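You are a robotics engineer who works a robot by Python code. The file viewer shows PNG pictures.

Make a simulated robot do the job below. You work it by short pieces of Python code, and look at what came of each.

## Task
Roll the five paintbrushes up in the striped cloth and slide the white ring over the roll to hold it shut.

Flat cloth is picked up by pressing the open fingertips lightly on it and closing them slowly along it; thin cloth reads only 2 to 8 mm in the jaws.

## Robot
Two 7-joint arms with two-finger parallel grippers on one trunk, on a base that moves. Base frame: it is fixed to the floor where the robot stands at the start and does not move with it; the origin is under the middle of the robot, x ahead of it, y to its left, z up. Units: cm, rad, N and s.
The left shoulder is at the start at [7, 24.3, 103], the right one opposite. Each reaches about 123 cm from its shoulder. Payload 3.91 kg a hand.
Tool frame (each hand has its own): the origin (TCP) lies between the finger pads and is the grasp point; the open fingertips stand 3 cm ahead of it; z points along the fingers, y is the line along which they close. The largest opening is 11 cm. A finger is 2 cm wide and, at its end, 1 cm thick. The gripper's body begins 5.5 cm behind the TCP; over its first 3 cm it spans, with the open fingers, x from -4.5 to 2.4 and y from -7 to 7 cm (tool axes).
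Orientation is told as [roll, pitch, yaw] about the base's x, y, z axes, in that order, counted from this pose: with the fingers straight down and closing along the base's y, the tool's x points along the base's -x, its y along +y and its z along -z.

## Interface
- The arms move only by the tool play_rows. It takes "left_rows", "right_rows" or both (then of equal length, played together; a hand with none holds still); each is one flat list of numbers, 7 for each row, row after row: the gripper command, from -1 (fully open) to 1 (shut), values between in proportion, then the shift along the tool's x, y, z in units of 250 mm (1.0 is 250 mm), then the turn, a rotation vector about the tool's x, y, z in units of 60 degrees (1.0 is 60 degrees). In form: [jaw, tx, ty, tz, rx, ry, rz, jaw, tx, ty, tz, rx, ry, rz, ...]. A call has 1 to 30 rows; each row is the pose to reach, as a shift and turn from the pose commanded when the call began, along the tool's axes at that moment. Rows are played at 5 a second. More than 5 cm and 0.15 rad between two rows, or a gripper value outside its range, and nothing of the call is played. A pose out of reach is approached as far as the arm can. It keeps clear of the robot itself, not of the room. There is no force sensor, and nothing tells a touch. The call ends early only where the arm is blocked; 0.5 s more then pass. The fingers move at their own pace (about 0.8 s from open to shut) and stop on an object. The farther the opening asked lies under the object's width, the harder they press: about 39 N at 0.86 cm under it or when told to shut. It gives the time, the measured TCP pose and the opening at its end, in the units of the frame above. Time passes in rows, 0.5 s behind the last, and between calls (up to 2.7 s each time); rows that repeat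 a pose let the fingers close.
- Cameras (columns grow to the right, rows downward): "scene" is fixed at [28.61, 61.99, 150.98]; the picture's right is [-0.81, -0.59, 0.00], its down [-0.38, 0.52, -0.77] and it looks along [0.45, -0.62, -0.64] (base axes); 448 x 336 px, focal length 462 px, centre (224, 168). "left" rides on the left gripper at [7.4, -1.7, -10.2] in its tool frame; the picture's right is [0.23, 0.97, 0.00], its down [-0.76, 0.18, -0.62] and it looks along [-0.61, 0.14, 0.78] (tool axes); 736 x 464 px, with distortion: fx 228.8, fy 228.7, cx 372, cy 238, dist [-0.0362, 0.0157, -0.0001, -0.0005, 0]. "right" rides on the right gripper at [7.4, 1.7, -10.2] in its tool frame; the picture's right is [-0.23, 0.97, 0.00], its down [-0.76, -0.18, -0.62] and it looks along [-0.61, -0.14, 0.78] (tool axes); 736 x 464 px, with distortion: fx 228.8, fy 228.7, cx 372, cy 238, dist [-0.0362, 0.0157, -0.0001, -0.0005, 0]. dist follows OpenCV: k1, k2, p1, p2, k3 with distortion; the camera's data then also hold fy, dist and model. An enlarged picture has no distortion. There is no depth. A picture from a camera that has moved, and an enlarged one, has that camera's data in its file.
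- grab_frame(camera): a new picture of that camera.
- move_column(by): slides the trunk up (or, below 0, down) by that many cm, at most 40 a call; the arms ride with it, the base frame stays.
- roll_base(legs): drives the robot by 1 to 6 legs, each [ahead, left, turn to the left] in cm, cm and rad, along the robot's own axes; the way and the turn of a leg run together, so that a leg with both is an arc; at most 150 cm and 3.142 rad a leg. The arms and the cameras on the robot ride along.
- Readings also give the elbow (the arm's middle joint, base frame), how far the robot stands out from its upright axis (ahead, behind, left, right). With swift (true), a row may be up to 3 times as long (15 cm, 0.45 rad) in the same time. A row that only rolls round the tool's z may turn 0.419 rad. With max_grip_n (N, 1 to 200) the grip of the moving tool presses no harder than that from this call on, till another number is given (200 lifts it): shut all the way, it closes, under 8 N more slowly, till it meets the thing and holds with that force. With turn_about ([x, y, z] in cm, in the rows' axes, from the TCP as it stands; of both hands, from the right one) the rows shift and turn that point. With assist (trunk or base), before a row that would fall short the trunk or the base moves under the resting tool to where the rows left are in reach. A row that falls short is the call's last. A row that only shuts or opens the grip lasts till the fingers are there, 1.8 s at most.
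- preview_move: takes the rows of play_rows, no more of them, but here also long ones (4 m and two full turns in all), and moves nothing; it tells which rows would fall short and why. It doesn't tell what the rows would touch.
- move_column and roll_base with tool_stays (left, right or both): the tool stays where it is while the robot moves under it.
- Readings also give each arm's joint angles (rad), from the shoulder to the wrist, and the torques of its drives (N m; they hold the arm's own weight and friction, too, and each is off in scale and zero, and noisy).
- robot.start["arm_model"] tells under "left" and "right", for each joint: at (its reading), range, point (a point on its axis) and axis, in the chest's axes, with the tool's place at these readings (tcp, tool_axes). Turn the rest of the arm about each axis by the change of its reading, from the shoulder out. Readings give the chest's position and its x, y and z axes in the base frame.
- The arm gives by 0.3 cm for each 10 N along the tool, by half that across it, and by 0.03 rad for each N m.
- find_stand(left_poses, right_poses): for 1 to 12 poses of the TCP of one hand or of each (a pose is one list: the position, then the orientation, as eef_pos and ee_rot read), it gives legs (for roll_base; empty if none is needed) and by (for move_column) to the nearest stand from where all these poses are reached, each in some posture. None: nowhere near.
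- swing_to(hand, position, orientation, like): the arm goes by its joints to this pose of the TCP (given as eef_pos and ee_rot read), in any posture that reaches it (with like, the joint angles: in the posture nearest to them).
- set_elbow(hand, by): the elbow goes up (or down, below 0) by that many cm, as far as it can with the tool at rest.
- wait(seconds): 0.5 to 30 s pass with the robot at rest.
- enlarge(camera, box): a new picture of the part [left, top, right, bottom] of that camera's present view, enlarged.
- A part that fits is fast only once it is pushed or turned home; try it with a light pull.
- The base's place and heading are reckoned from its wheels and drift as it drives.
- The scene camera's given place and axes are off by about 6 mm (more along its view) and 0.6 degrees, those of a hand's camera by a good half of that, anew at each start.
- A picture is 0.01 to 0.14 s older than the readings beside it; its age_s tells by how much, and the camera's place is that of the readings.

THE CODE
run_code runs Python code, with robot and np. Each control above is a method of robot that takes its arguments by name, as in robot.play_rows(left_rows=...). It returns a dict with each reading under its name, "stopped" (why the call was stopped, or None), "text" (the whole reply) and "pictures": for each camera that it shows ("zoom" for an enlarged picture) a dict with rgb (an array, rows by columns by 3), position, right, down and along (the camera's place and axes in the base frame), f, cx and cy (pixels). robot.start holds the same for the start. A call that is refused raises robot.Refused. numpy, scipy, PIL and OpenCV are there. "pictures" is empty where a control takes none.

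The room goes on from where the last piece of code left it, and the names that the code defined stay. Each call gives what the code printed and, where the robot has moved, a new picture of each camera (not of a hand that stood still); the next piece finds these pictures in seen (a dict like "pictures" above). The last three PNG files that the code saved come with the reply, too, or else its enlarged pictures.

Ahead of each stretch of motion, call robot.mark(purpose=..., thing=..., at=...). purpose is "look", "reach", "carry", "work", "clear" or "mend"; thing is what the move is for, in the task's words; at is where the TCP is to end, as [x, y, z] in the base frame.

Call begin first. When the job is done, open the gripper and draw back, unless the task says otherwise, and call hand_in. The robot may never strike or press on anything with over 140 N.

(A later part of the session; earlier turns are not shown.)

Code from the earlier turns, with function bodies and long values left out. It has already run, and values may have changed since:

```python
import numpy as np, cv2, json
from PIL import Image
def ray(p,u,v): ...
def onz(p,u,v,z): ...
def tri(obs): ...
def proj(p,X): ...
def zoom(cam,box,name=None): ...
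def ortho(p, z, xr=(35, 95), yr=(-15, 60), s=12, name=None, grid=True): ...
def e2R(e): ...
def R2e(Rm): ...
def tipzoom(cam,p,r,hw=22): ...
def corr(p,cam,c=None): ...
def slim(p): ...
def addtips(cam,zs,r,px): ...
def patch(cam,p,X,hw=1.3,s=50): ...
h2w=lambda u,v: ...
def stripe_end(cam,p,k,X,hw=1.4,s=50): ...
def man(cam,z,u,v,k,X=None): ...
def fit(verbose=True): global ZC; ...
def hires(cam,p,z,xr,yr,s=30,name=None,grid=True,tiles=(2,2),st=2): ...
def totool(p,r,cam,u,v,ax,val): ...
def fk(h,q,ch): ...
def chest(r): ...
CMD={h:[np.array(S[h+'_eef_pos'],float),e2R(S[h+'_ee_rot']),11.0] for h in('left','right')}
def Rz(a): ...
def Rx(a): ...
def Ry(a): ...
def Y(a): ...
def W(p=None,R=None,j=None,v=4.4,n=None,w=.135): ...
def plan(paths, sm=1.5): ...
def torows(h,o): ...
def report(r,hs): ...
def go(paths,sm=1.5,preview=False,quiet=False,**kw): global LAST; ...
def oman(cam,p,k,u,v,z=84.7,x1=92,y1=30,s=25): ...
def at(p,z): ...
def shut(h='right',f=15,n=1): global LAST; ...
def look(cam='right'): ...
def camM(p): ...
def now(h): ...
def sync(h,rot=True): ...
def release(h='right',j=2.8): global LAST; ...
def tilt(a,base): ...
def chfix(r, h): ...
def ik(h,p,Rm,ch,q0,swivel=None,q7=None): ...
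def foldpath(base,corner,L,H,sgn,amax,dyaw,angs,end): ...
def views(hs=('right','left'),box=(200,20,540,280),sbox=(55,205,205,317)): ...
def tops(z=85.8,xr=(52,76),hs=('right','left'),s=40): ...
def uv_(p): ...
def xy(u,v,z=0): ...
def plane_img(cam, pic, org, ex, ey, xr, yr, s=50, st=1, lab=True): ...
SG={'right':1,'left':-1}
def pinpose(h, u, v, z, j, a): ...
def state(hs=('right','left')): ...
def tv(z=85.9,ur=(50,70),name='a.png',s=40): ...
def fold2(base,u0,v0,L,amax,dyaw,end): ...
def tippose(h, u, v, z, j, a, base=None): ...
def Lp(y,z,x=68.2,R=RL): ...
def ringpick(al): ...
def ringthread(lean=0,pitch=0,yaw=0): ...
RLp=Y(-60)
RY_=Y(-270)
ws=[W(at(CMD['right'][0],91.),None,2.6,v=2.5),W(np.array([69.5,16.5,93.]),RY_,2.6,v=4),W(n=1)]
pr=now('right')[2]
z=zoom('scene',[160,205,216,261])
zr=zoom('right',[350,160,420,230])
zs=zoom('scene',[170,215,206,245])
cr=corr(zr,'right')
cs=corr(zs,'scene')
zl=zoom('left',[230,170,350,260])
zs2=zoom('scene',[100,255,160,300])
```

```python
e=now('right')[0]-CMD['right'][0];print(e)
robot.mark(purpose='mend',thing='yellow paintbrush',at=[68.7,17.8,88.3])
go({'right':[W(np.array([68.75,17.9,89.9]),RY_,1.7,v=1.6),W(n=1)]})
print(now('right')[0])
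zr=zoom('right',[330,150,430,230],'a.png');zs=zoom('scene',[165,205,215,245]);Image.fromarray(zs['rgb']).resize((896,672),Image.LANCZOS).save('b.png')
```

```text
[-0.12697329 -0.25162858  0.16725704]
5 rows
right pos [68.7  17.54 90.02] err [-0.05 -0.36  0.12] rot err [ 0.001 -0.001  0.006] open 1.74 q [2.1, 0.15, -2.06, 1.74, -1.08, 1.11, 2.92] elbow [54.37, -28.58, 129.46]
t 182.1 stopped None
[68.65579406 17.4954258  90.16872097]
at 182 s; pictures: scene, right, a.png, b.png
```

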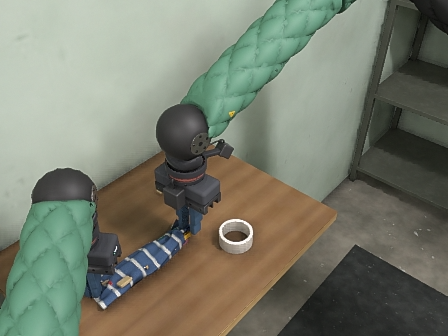

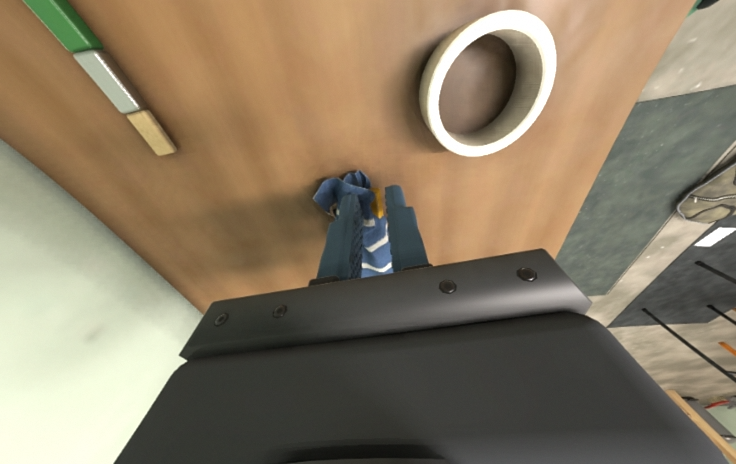

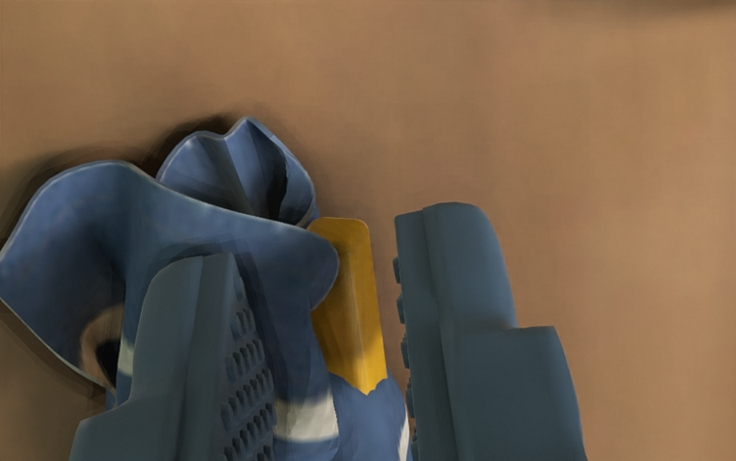

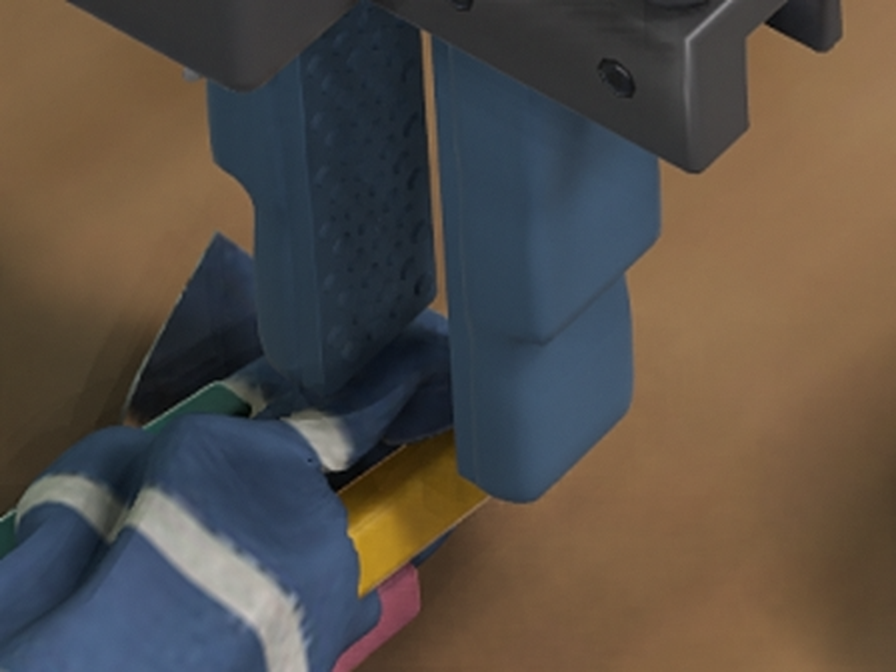

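```python
off=np.array([0.1,0.4,-0.25])
pts=[([68.3,17.6,90.7],1.2),([67.35,17.8,90.2],1.0),([67.35,17.8,89.45],.7),([68.65,17.9,89.4],.6),([68.65,17.9,88.35],.6)]
go({'right':[W(np.array(p)+off,RY_,1.7,v=v) for p,v in pts]+[W(n=1)]},sm=1.0)
print(now('right')[0])
zr=zoom('right',[330,150,430,230],'a.png');zs=zoom('scene',[165,205,215,245]);Image.fromarray(zs['rgb']).resize((896,672),Image.LANCZOS).save('b.png')
```

```text
9 rows
right pos [68.69 18.08 88.64] err [-0.06 -0.22  0.54] rot err [ 0.003 -0.005  0.006] open 1.72 q [2.08, 0.13, -2.07, 1.74, -1.1, 1.09, 2.93] elbow [54.78, -28.22, 128.62]
t 184.1 stopped None
[68.73581377 18.09164806 88.68554312]
at 184 s; pictures: scene, right, a.png, b.png
```

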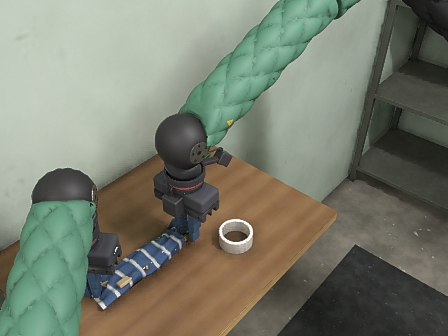

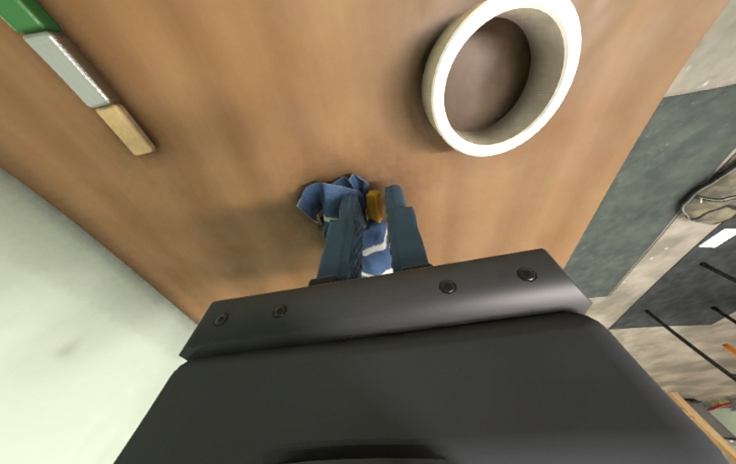

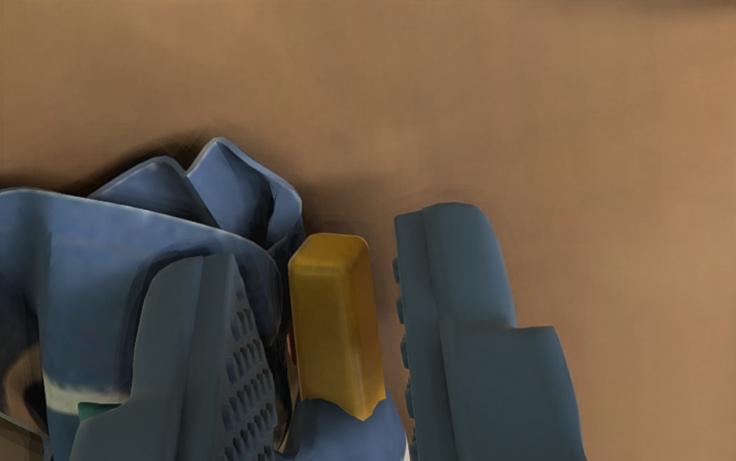

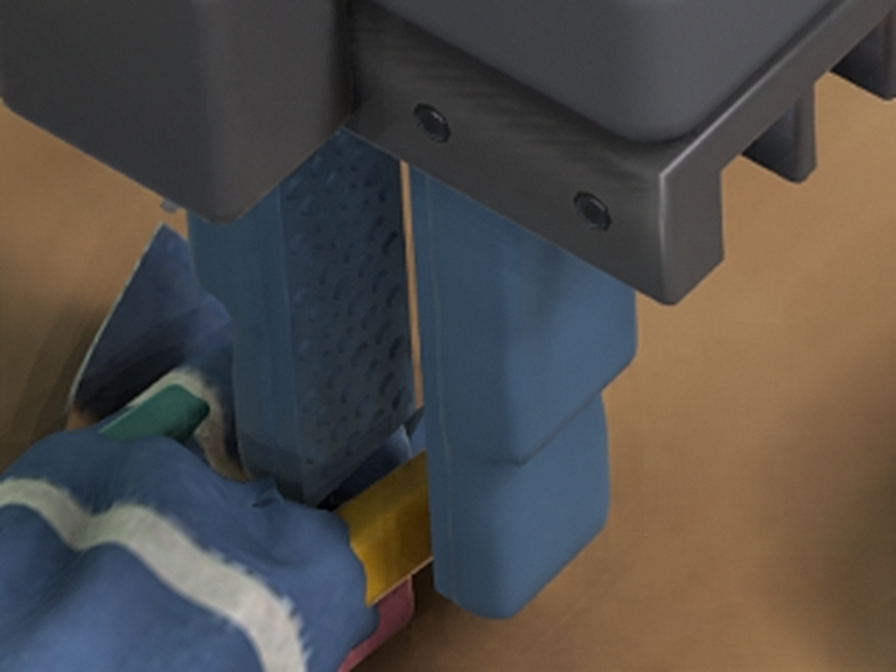

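```python
go({'right':[W(CMD['right'][0]+np.array([-0.1,0,0.3]),RY_,1.5,n=1),W(n=1)]},sm=1.0,quiet=True)
shut('right',6)
print(now('right')[0])
zr=zoom('right',[330,150,430,230],'a.png')
```

```text
right pos [68.61 17.9  88.71] err [-0.04 -0.4   0.31] rot err [ 0.    -0.004  0.002] open 0.89 q [2.09, 0.13, -2.07, 1.74, -1.09, 1.1, 2.94] elbow [54.6, -28.14, 128.86]
t 186.3 stopped None
[68.70057619 18.06418262 88.63607082]
at 186 s; pictures: scene, right, a.png
```

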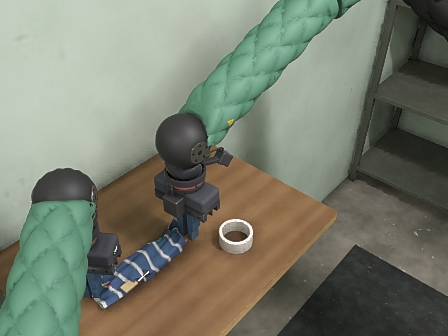

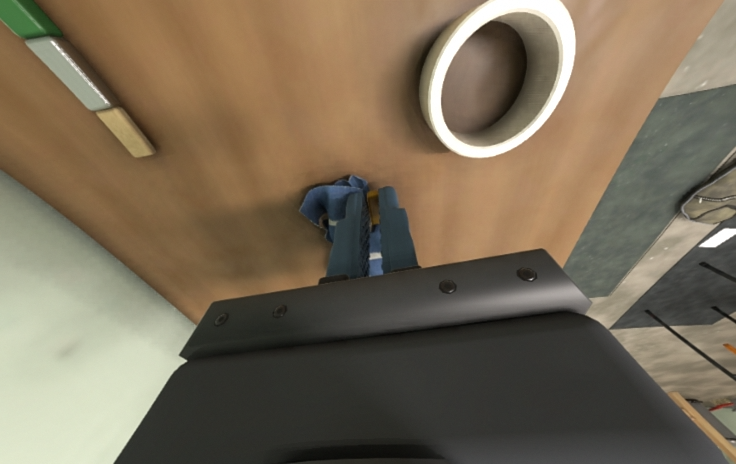

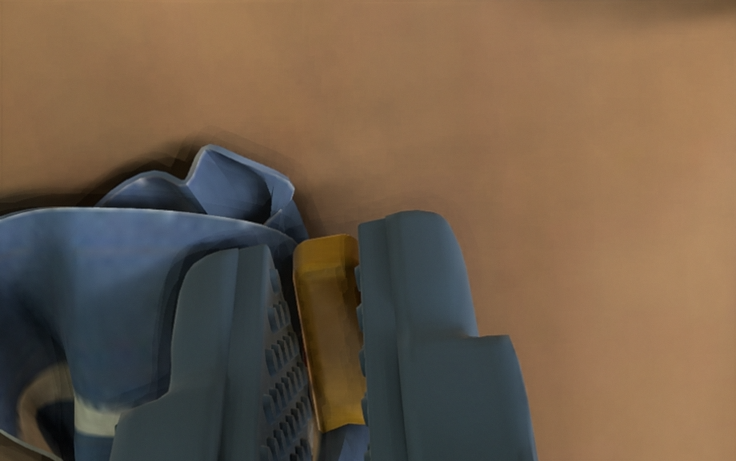

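```python
dY=-np.array([0.09,1,0]);dY/=np.linalg.norm(dY)
p0=CMD['right'][0].copy()
robot.mark(purpose='mend',thing='yellow paintbrush',at=list(p0+4*dY+[0,0,.6]))
go({'right':[W(p0+[0,0,.5],RY_,0,n=1),W(p0+4*dY+[0,0,.6],RY_,0,v=.8),W(n=1)]})
zr=zoom('right',[300,140,460,260],'a.png')
z=zoom('scene',[75,195,235,315]);Image.fromarray(z['rgb']).resize((1080,810),Image.LANCZOS).save('scene.png')
```

```text
9 rows
right pos [68.23 13.85 89.32] err [-0.06 -0.47  0.32] rot err [-0.004 -0.     0.004] open 0.86 q [2.1, 0.2, -2.09, 1.81, -1.1, 1.09, 2.92] elbow [54.09, -32.1, 129.45]
t 188.4 stopped None
at 189 s; pictures: scene, right, a.png, scene.png
```

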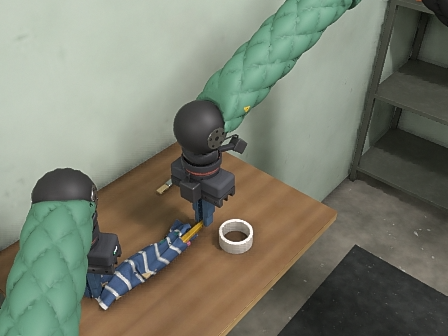

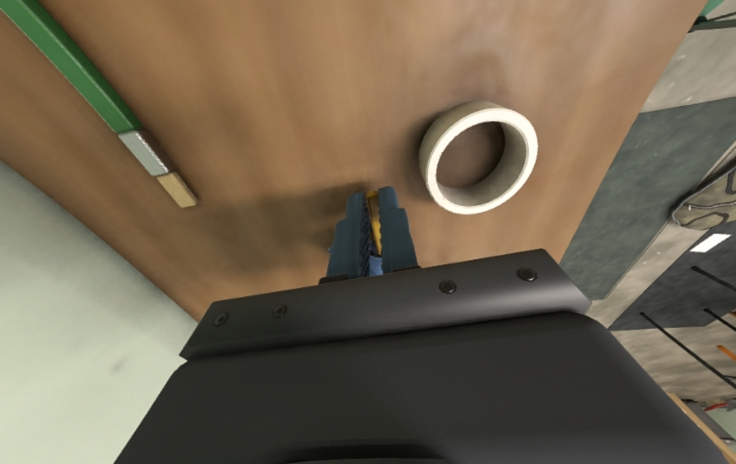

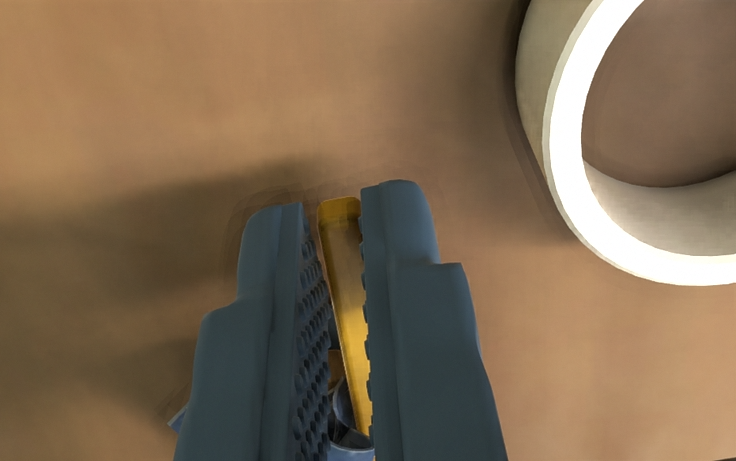

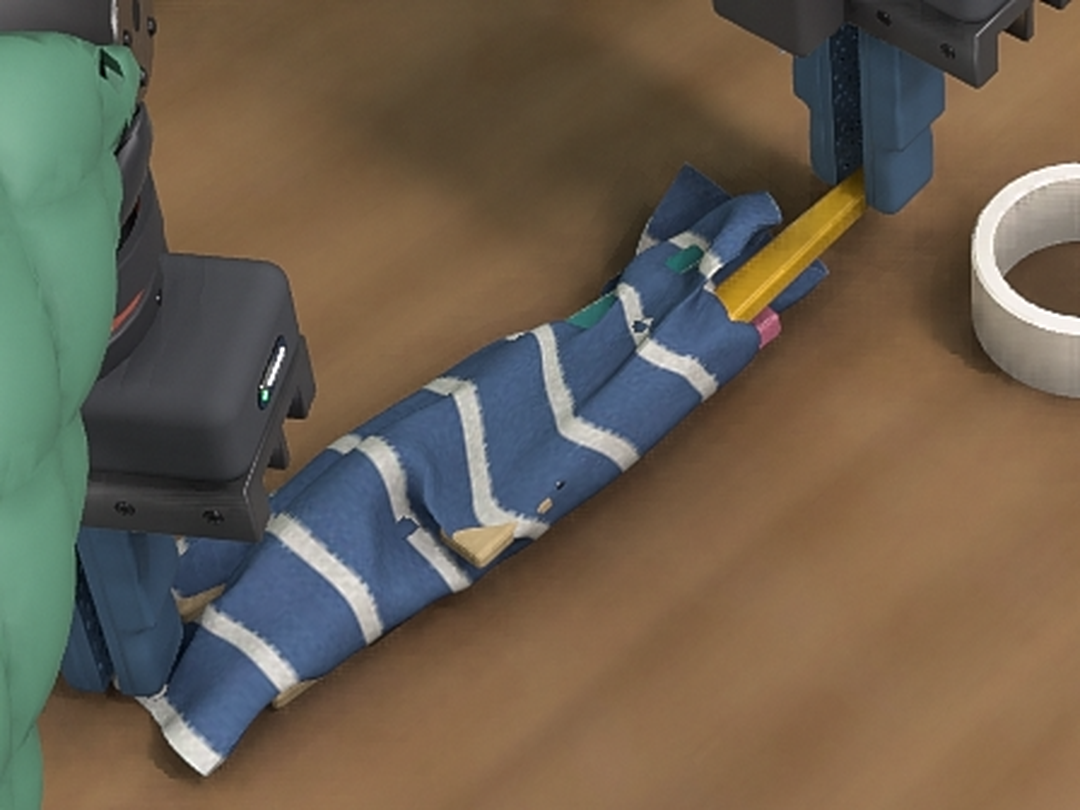

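```python
p0=CMD['right'][0].copy()
pY=xy(77.8,3.9,87.5)
robot.mark(purpose='mend',thing='yellow paintbrush',at=list(pY))
go({'right':[W(p0+[-.5,-11,0],RY_,0,v=1.0),W(p0+[-.3,-13.5,0],RY_,0,v=1.2),W(n=1)]})
z=zoom('scene',[55,140,285,312]);Image.fromarray(z['rgb']).resize((1150,860),Image.LANCZOS).save('scene.png')
zr=zoom('right',[300,140,460,260],'a.png')
```

```text
16 rows
right pos [67.95  0.41 89.11] err [-0.04 -0.41  0.11] rot err [-0.004 -0.     0.006] open 0.85 q [2.14, 0.43, -2.16, 1.96, -1.17, 1.09, 2.84] elbow [50.52, -43.81, 129.52]
t 192.5 stopped None
at 193 s; pictures: scene, right, scene.png, a.png
```

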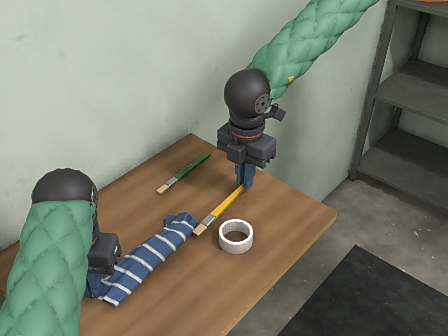

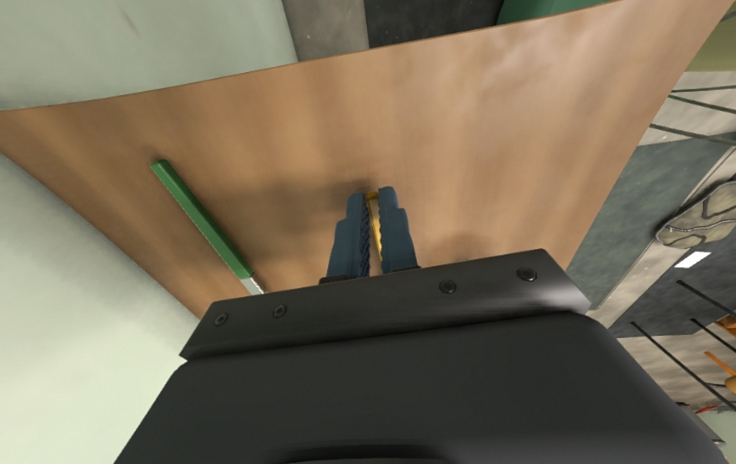

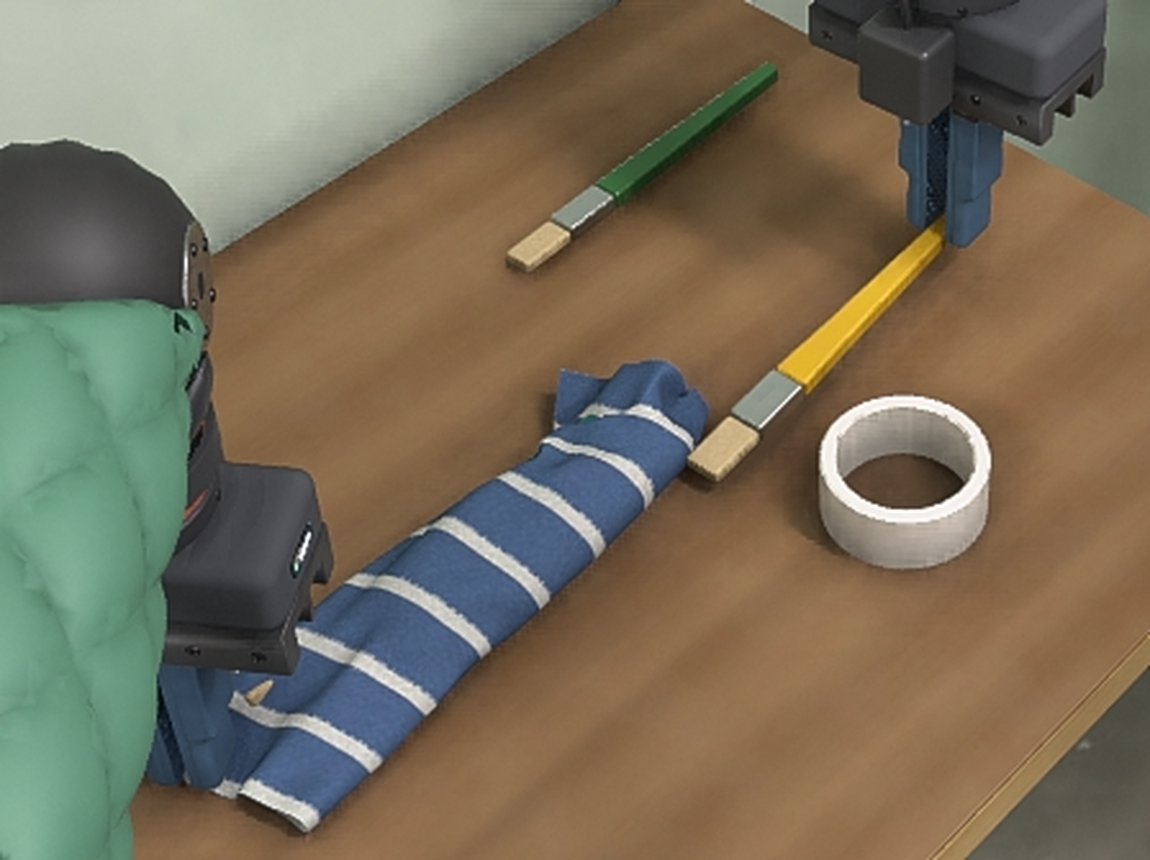

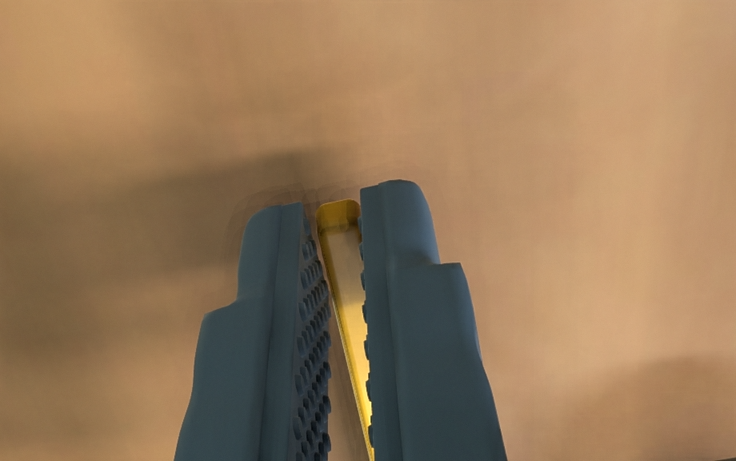

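```python
pY=xy(77.6,3.9,87.35)
robot.mark(purpose='mend',thing='yellow paintbrush',at=list(pY))
go({'right':[W(np.array([69.,-2.2,88.8]),RY_,0,v=1.5),W(at(pY,88.4),Y(-272),0,v=1.8),W(pY,Y(-272),0,v=.7),W(n=1)]})
release('right',2.6)
robot.mark(purpose='mend',thing='striped cloth',at=[72,15,94])
go({'right':[W(at(CMD['right'][0],91.),None,2.6,v=2.5),W(np.array([72,14.5,94.]),RY_,6,v=4),W(n=1)]})
pr=now('right')[2]
hires('right',pr,85.3,(63,79),(11,28),s=55,name='a.png',st=1)
zoom('right',[280,100,480,260],'b.png')
z=zoom('scene',[75,195,235,315]);Image.fromarray(z['rgb']).resize((1080,810),Image.LANCZOS).save('scene.png')
```

```text
11 rows
right pos [77.68 -3.74 87.55] err [ 0.06 -0.32  0.2 ] rot err [-0.001 -0.004  0.01 ] open 0.86 q [2.08, 0.45, -2.19, 1.76, -1.16, 1.13, 2.68] elbow [51.68, -45.11, 126.05]
t 195.0 stopped None
9 rows
right pos [72.03 14.21 94.37] err [ 0.03 -0.29  0.37] rot err [ 0.006 -0.002  0.004] open 5.97 q [2.13, 0.21, -2.05, 1.71, -1.04, 1.17, 2.83] elbow [53.33, -32.18, 130.51]
t 198.4 stopped None
at 198 s; pictures: scene, right, a.png, b.png, scene.png
```

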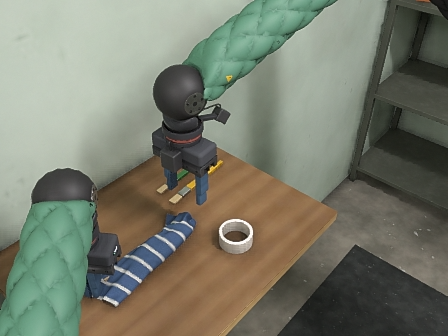

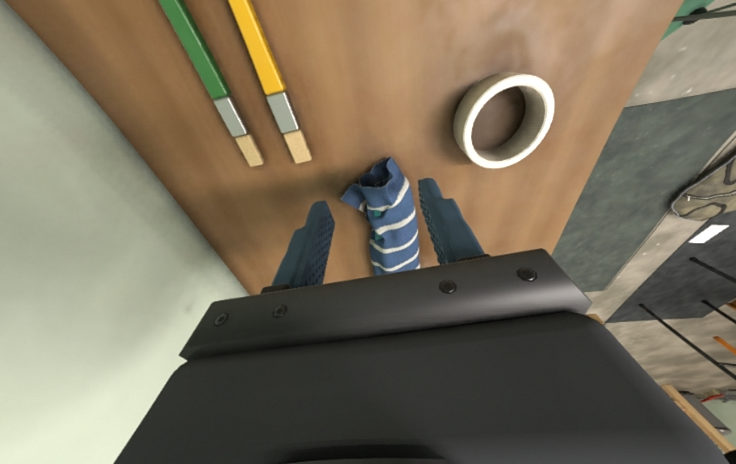

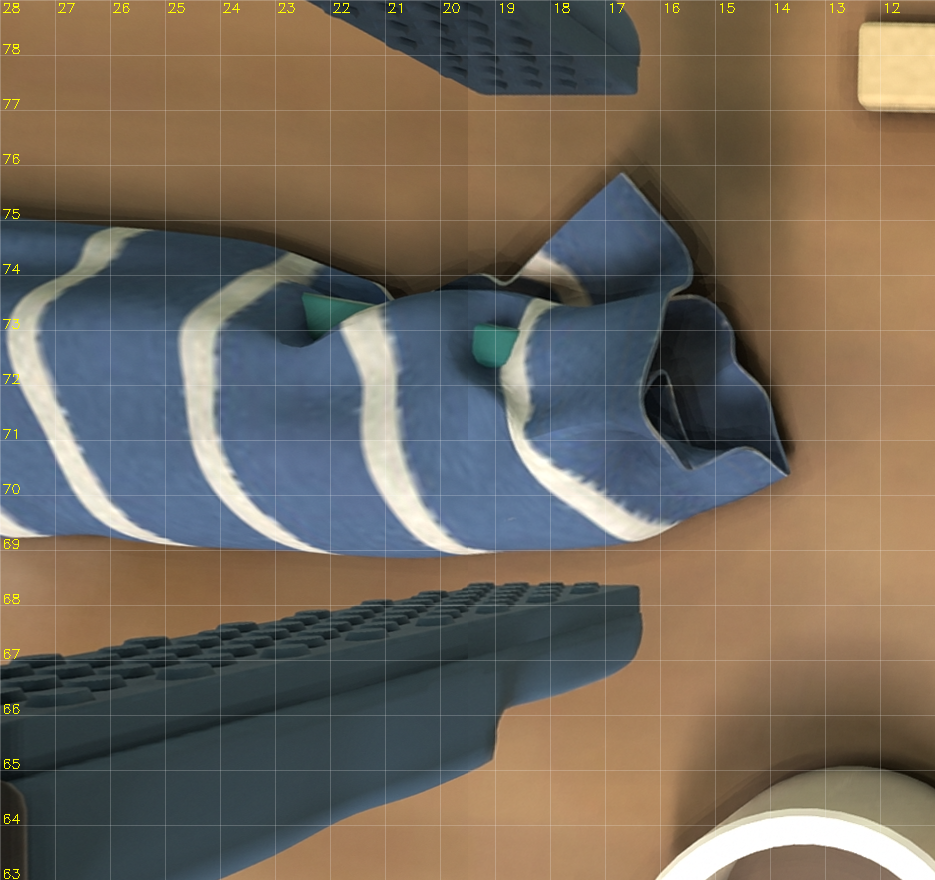

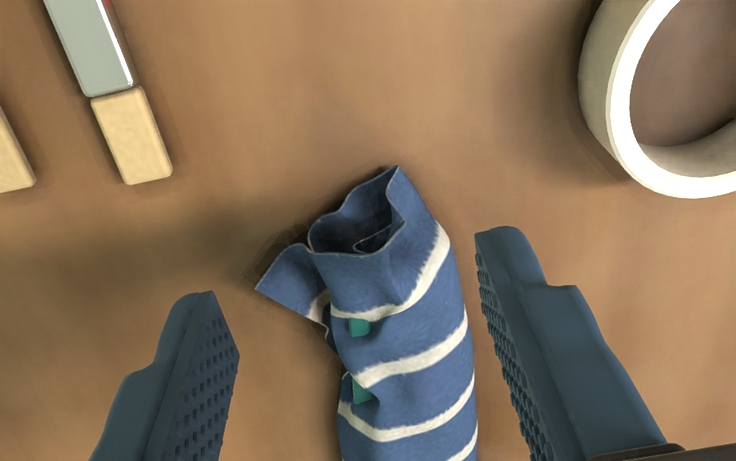

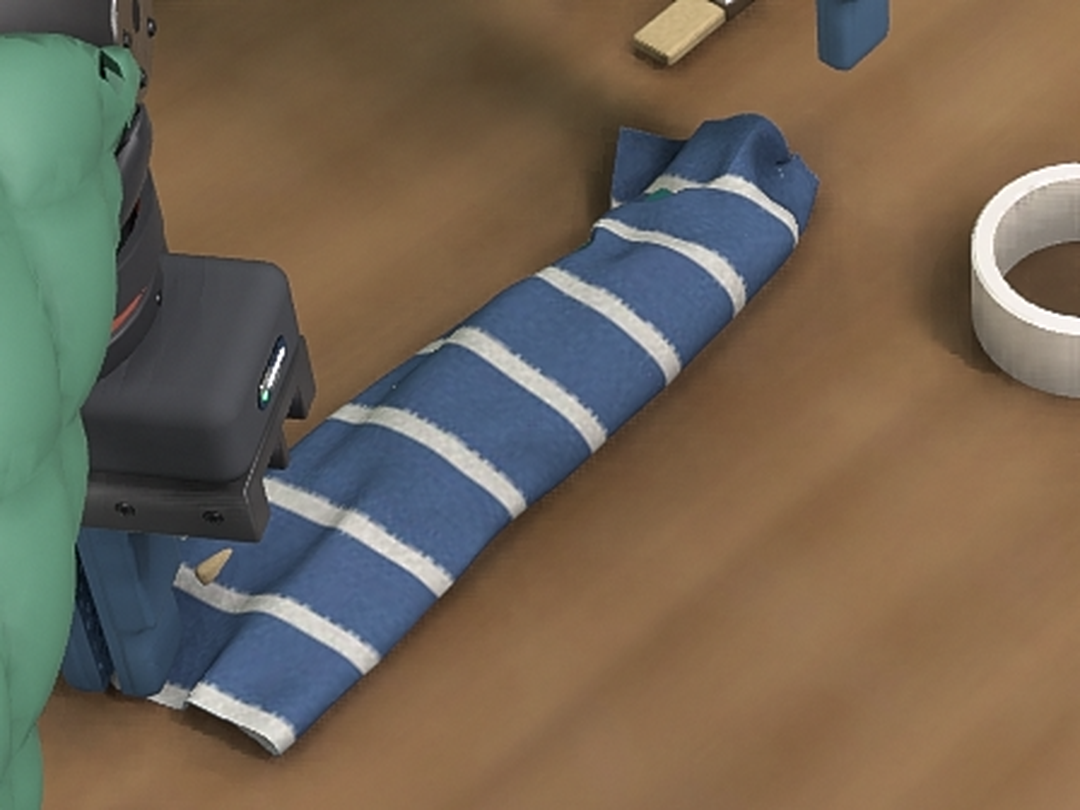

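```python
robot.mark(purpose='mend',thing='striped cloth',at=[75.3,37.5,93.5])
go({'left':[W(at(CMD['left'][0],90.),RLp,0.5,v=1.5),W(np.array([75.3,38.0,93.5]),Y(-90),5.5,v=3),W(n=1)]})
pl=now('left')[2]
hires('left',pl,85.0,(66,82),(24,41),s=55,name='a.png',st=1)
zl=zoom('left',[290,130,450,270],'b.png')
z=zoom('scene',[75,195,235,315]);Image.fromarray(z['rgb']).resize((1080,810),Image.LANCZOS).save('scene.png')
```

```text
9 rows
left pos [75.29 37.87 93.4 ] err [-0.01 -0.13 -0.1 ] rot err [ 0.002 -0.002  0.002] open 5.5 q [1.67, 1.04, -1.51, 1.84, 1.64, -1.71, -0.76] elbow [37.32, 69.16, 106.91]
t 200.6 stopped None
at 201 s; pictures: scene, left, a.png, b.png, scene.png
```

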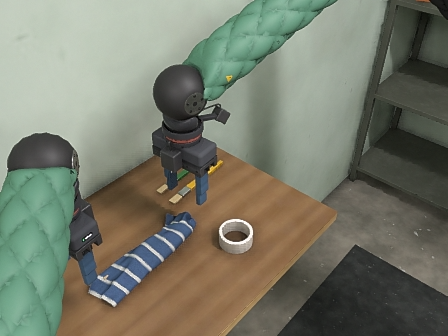

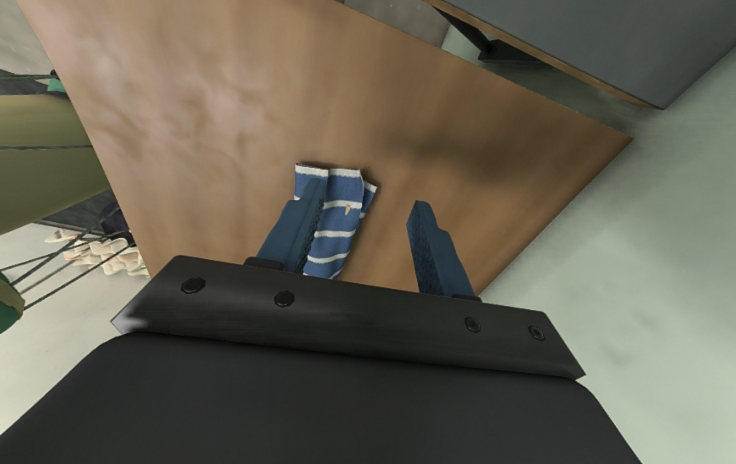

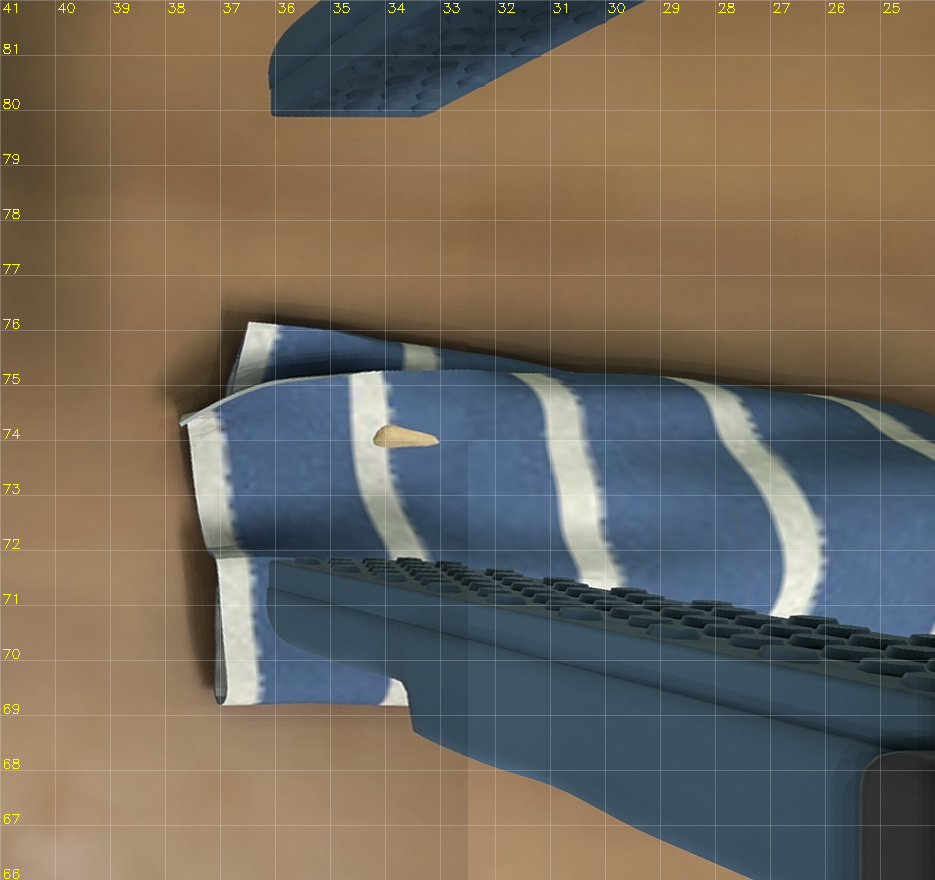

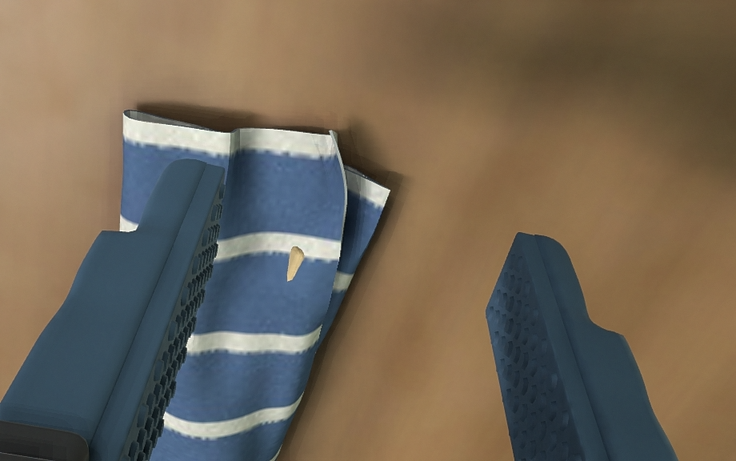

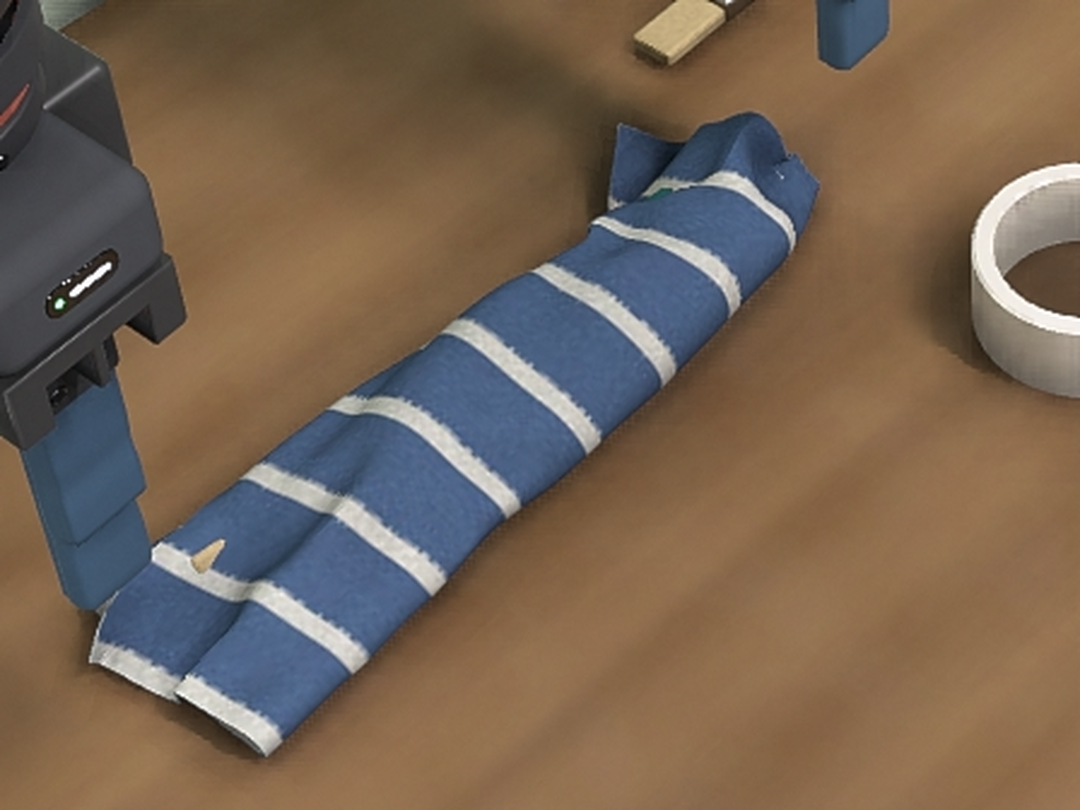

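```python
zl=zoom('left',[285,150,395,220]);zs=zoom('scene',[80,268,128,310]);zr=zoom('right',[330,150,420,225]);zs2=zoom('scene',[155,205,205,240])
up=lambda z:np.array(Image.fromarray(z['rgb']).resize((896,672),Image.LANCZOS))
Image.fromarray(np.vstack([zl['rgb'],zr['rgb']])).save('a.png');Image.fromarray(up(zs)).save('b.png');Image.fromarray(up(zs2)).save('c.png')
```

```text
at 201 s; pictures: a.png, b.png, c.png
```

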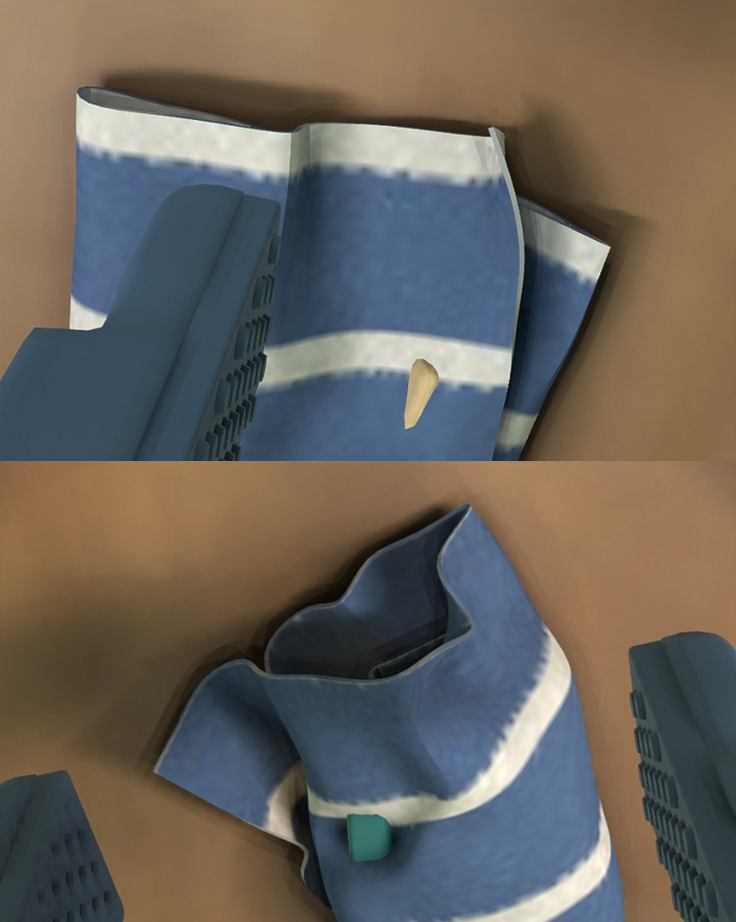

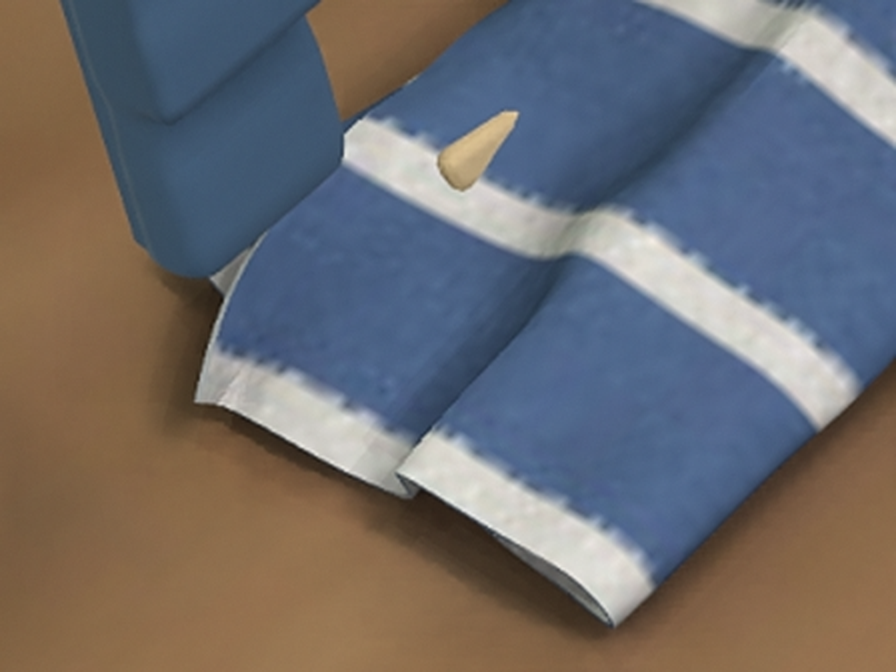

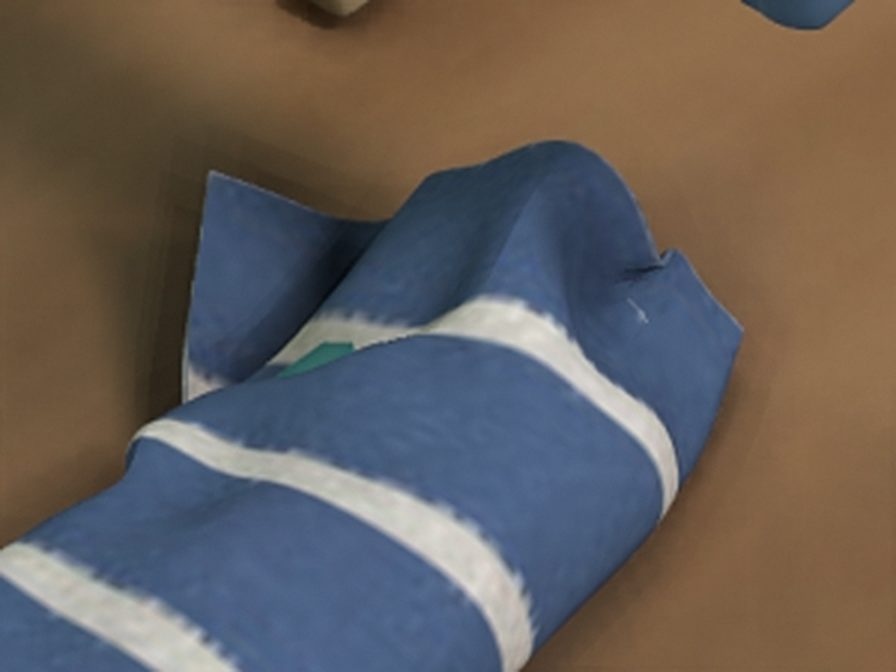

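```python
cl=corr(zl,'left');cr=corr(zr,'right');cs=corr(zs,'scene');cs2=corr(zs2,'scene')
for nm,a,b in [('L corner',(492,130),(197,401)),('valley',(308,124),(408,497)),('ridge',(292,133),(398,474)),('near',(78,90),(615,627)),('teal',(420,368),(452,170)),('edge stripe in',(510,388),(362,120)),('inner loop',(610,246),(208,280))]:
    X,e=tri([(cl,*a),(cs,b[0]/2,b[1]/2)]);print(nm,X.round(2),e)
for nm,a,b in [('R corner',(155,771-461),(210,172)),('near',(469,506-461),(743,329)),('stripe hem',(265,828-461),(184,372)),('notch',(470,628-461),(668,252)),('teal',(350,815-461),(325,343))]:
    X,e=tri([(cr,*a),(cs2,b[0]/2,b[1]/2)]);print(nm,X.round(2),e)
print(onz(cr,245,660-461,84.3),onz(cr,265,675-461,86),onz(cr,300,850-461,84.5))
```

```text
L corner [74.31 37.66 84.89] [0.02, 0.02]
valley [71.98 36.96 84.35] [0.01, 0.01]
ridge [71.85 37.07 85.  ] [0.01, 0.01]
near [69.06 36.77 84.39] [0.02, 0.02]
teal [73.99 34.29 85.41] [0.01, 0.01]
edge stripe in [75.24 34.39 85.51] [0.05, 0.05]
inner loop [76.31 35.99 83.67] [0.12, 0.12]
R corner [75.68 16.42 85.81] [0.11, 0.11]
near [70.23 13.93 84.57] [0.1, 0.1]
stripe hem [74.47 18.29 84.99] [0.11, 0.11]
notch [70.47 14.89 86.45] [0.16, 0.16]
teal [72.87 17.75 85.99] [0.14, 0.14]
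[74.19464146 15.68203647 84.3       ] [73.66289517 15.21786832 86.        ] [74.19735197 19.21568161 84.5       ]
at 201 s; pictures: none, as the robot has not moved
```

```python
oR=np.array([0.03,0.3,-0.25]);oL=np.array([0.0,0.13,0.1])
RLa=Ry(-8)@Y(-90)
def nearpose(h,tip,Rm,j): return np.array(tip,float)-Rm@np.array([0,SG[h]*j/2,3.])
print(SG, RLa[:,2], RLa[:,1], RY_[:,1])
pR=nearpose('right',[74.3,16.5,84.4],RY_,3.0)+oR; pL=nearpose('left',[72.9,37.1,84.35],RLa,3.2)+oL
print(pR,pL)
robot.mark(purpose='mend',thing='striped cloth',at=list(pR))
go({'right':[W(pR+[0.5,0,3.2],RY_,3.0,v=2.5),W(pR+[0.3,0,1.0],RY_,3.0,v=1.2),W(pR,RY_,3.0,v=.7),W(n=1)],
    'left':[W(pL+[0.3,0,3.0],RLa,3.2,v=2.5),W(pL+[0.15,0,1.0],RLa,3.2,v=1.2),W(pL,RLa,3.2,v=.7),W(n=1)]})
def pair(bl=(300,140,450,240),br=(300,140,450,240),name='a.png'):
    a=zoom('left',list(bl))['rgb'];b=zoom('right',list(br))['rgb'];Image.fromarray(np.hstack([a,b])).save(name)
def scn(box=(75,195,235,315),name='scene.png'):
    z=zoom('scene',list(box));Image.fromarray(z['rgb']).resize((1080,810),Image.LANCZOS).save(name);return z
pair();scn();print(now('right')[0],now('left')[0])
```

```text
{'right': 1, 'left': -1} [ 0.1391731   0.         -0.99026807] [9.90268069e-01 2.22044605e-16 1.39173101e-01] [-1.00000000e+00 -2.22044605e-16  0.00000000e+00]
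[75.83 16.8  87.15] [74.06690961 37.23       87.64348117]
9 rows
right pos [75.81 16.53 87.4 ] err [-0.02 -0.27  0.25] rot err [0.001 0.    0.007] open 3.15 q [2.04, 0.14, -2.09, 1.6, -1.08, 1.13, 2.8] elbow [56.1, -28.16, 125.94]
left pos [74.17 37.01 87.63] err [ 0.1  -0.22 -0.01] rot err [ 0.006  0.006 -0.003] open 3.19 q [1.63, 1.09, -1.55, 1.95, 1.49, -1.55, -0.71] elbow [35.41, 70.41, 104.93]
t 203.4 stopped None
[75.83632909 16.50356202 87.41159431] [74.17002048 37.07087895 87.58944327]
at 203 s; pictures: scene, right, left, a.png, scene.png
```

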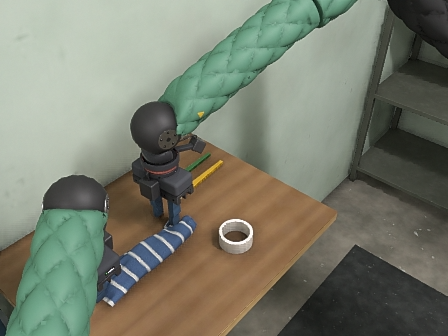

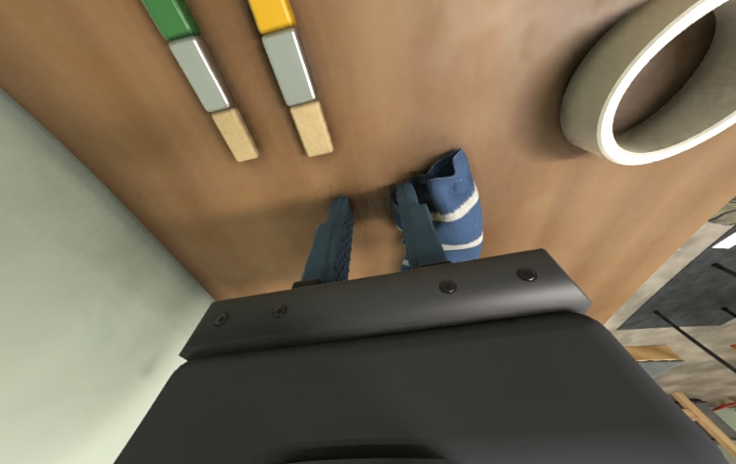

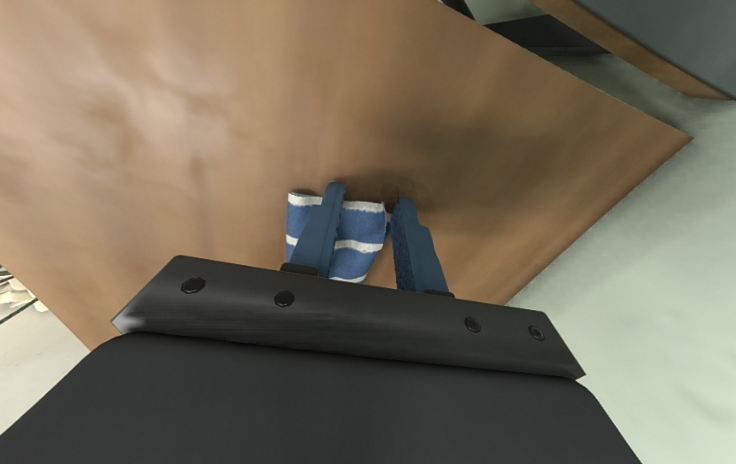

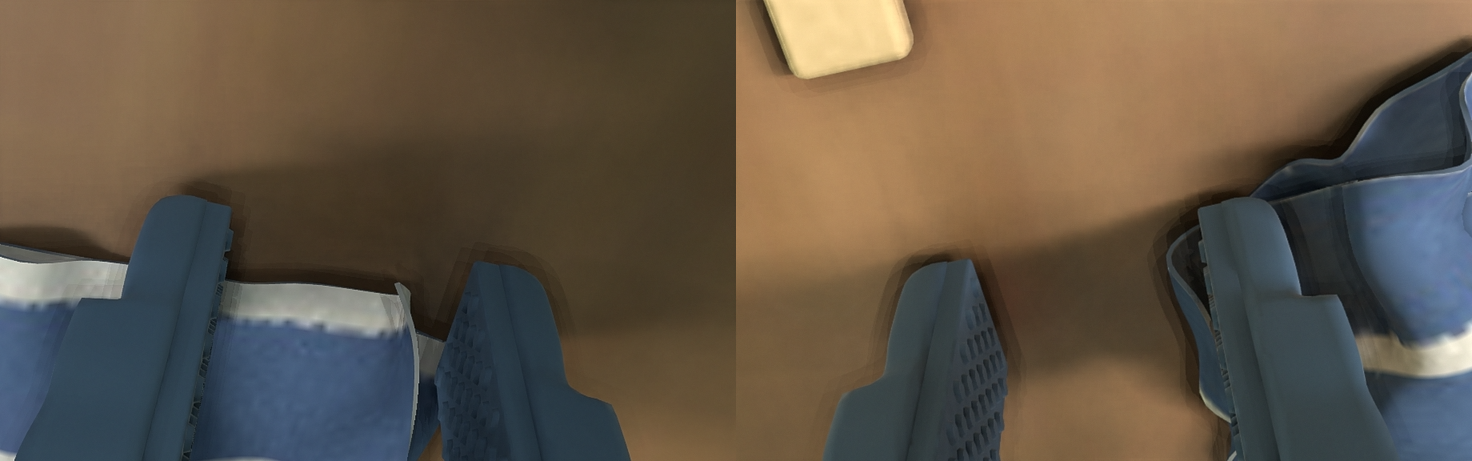

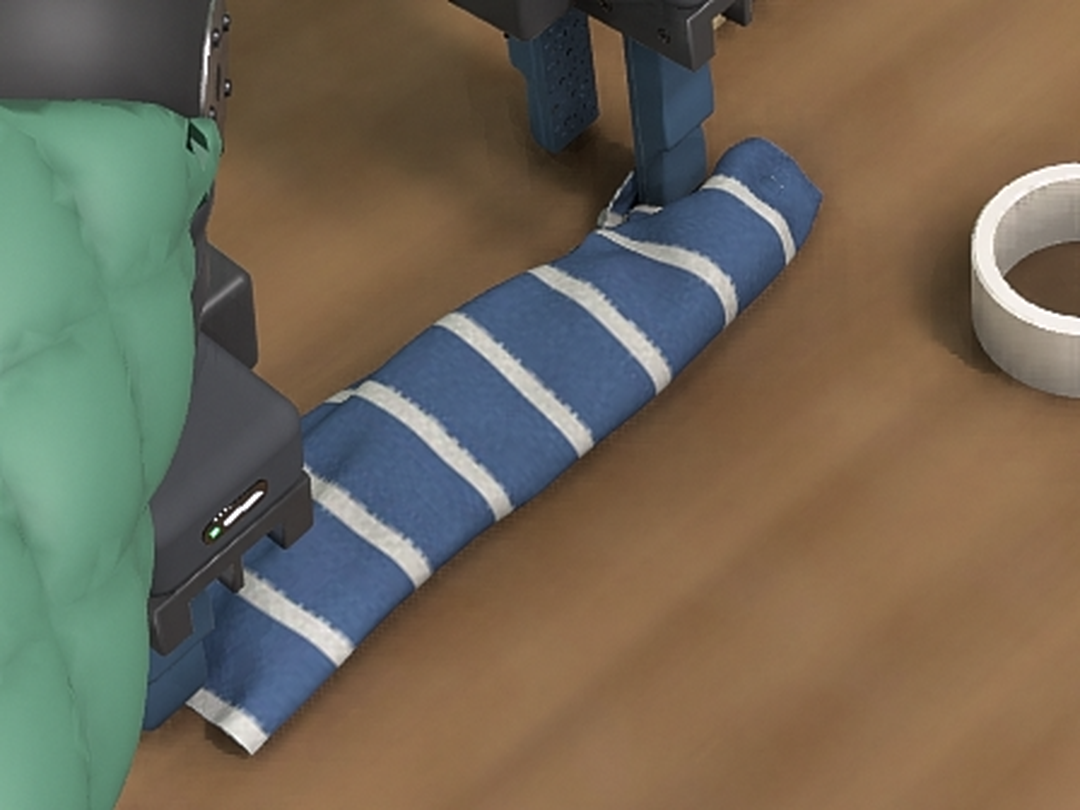

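```python
pR2=nearpose('right',[74.45,16.5,84.4],RY_,0.2)+oR; pL2=nearpose('left',[72.95,37.1,84.37],RLa,0.2)+oL
go({'right':[W(pR2,RY_,0.2,n=7)],'left':[W(pL2,RLa,0.2,n=7)]},sm=1.0,quiet=True,max_grip_n=15)
shut(['right','left'],15)
pair();
```

```text
right pos [74.44 16.51 87.41] err [-0.14 -0.29  0.26] rot err [0.001 0.001 0.008] open 0.18 q [2.04, 0.14, -2.09, 1.62, -1.08, 1.12, 2.81] elbow [55.99, -28.53, 126.19]
left pos [72.6  37.15 87.45] err [-0.03 -0.08 -0.  ] rot err [ 0.     0.004 -0.   ] open 0.18 q [1.62, 1.11, -1.55, 1.99, 1.49, -1.55, -0.7] elbow [34.36, 71.15, 104.66]
t 206.8 stopped None
at 207 s; pictures: scene, right, left, a.png
```

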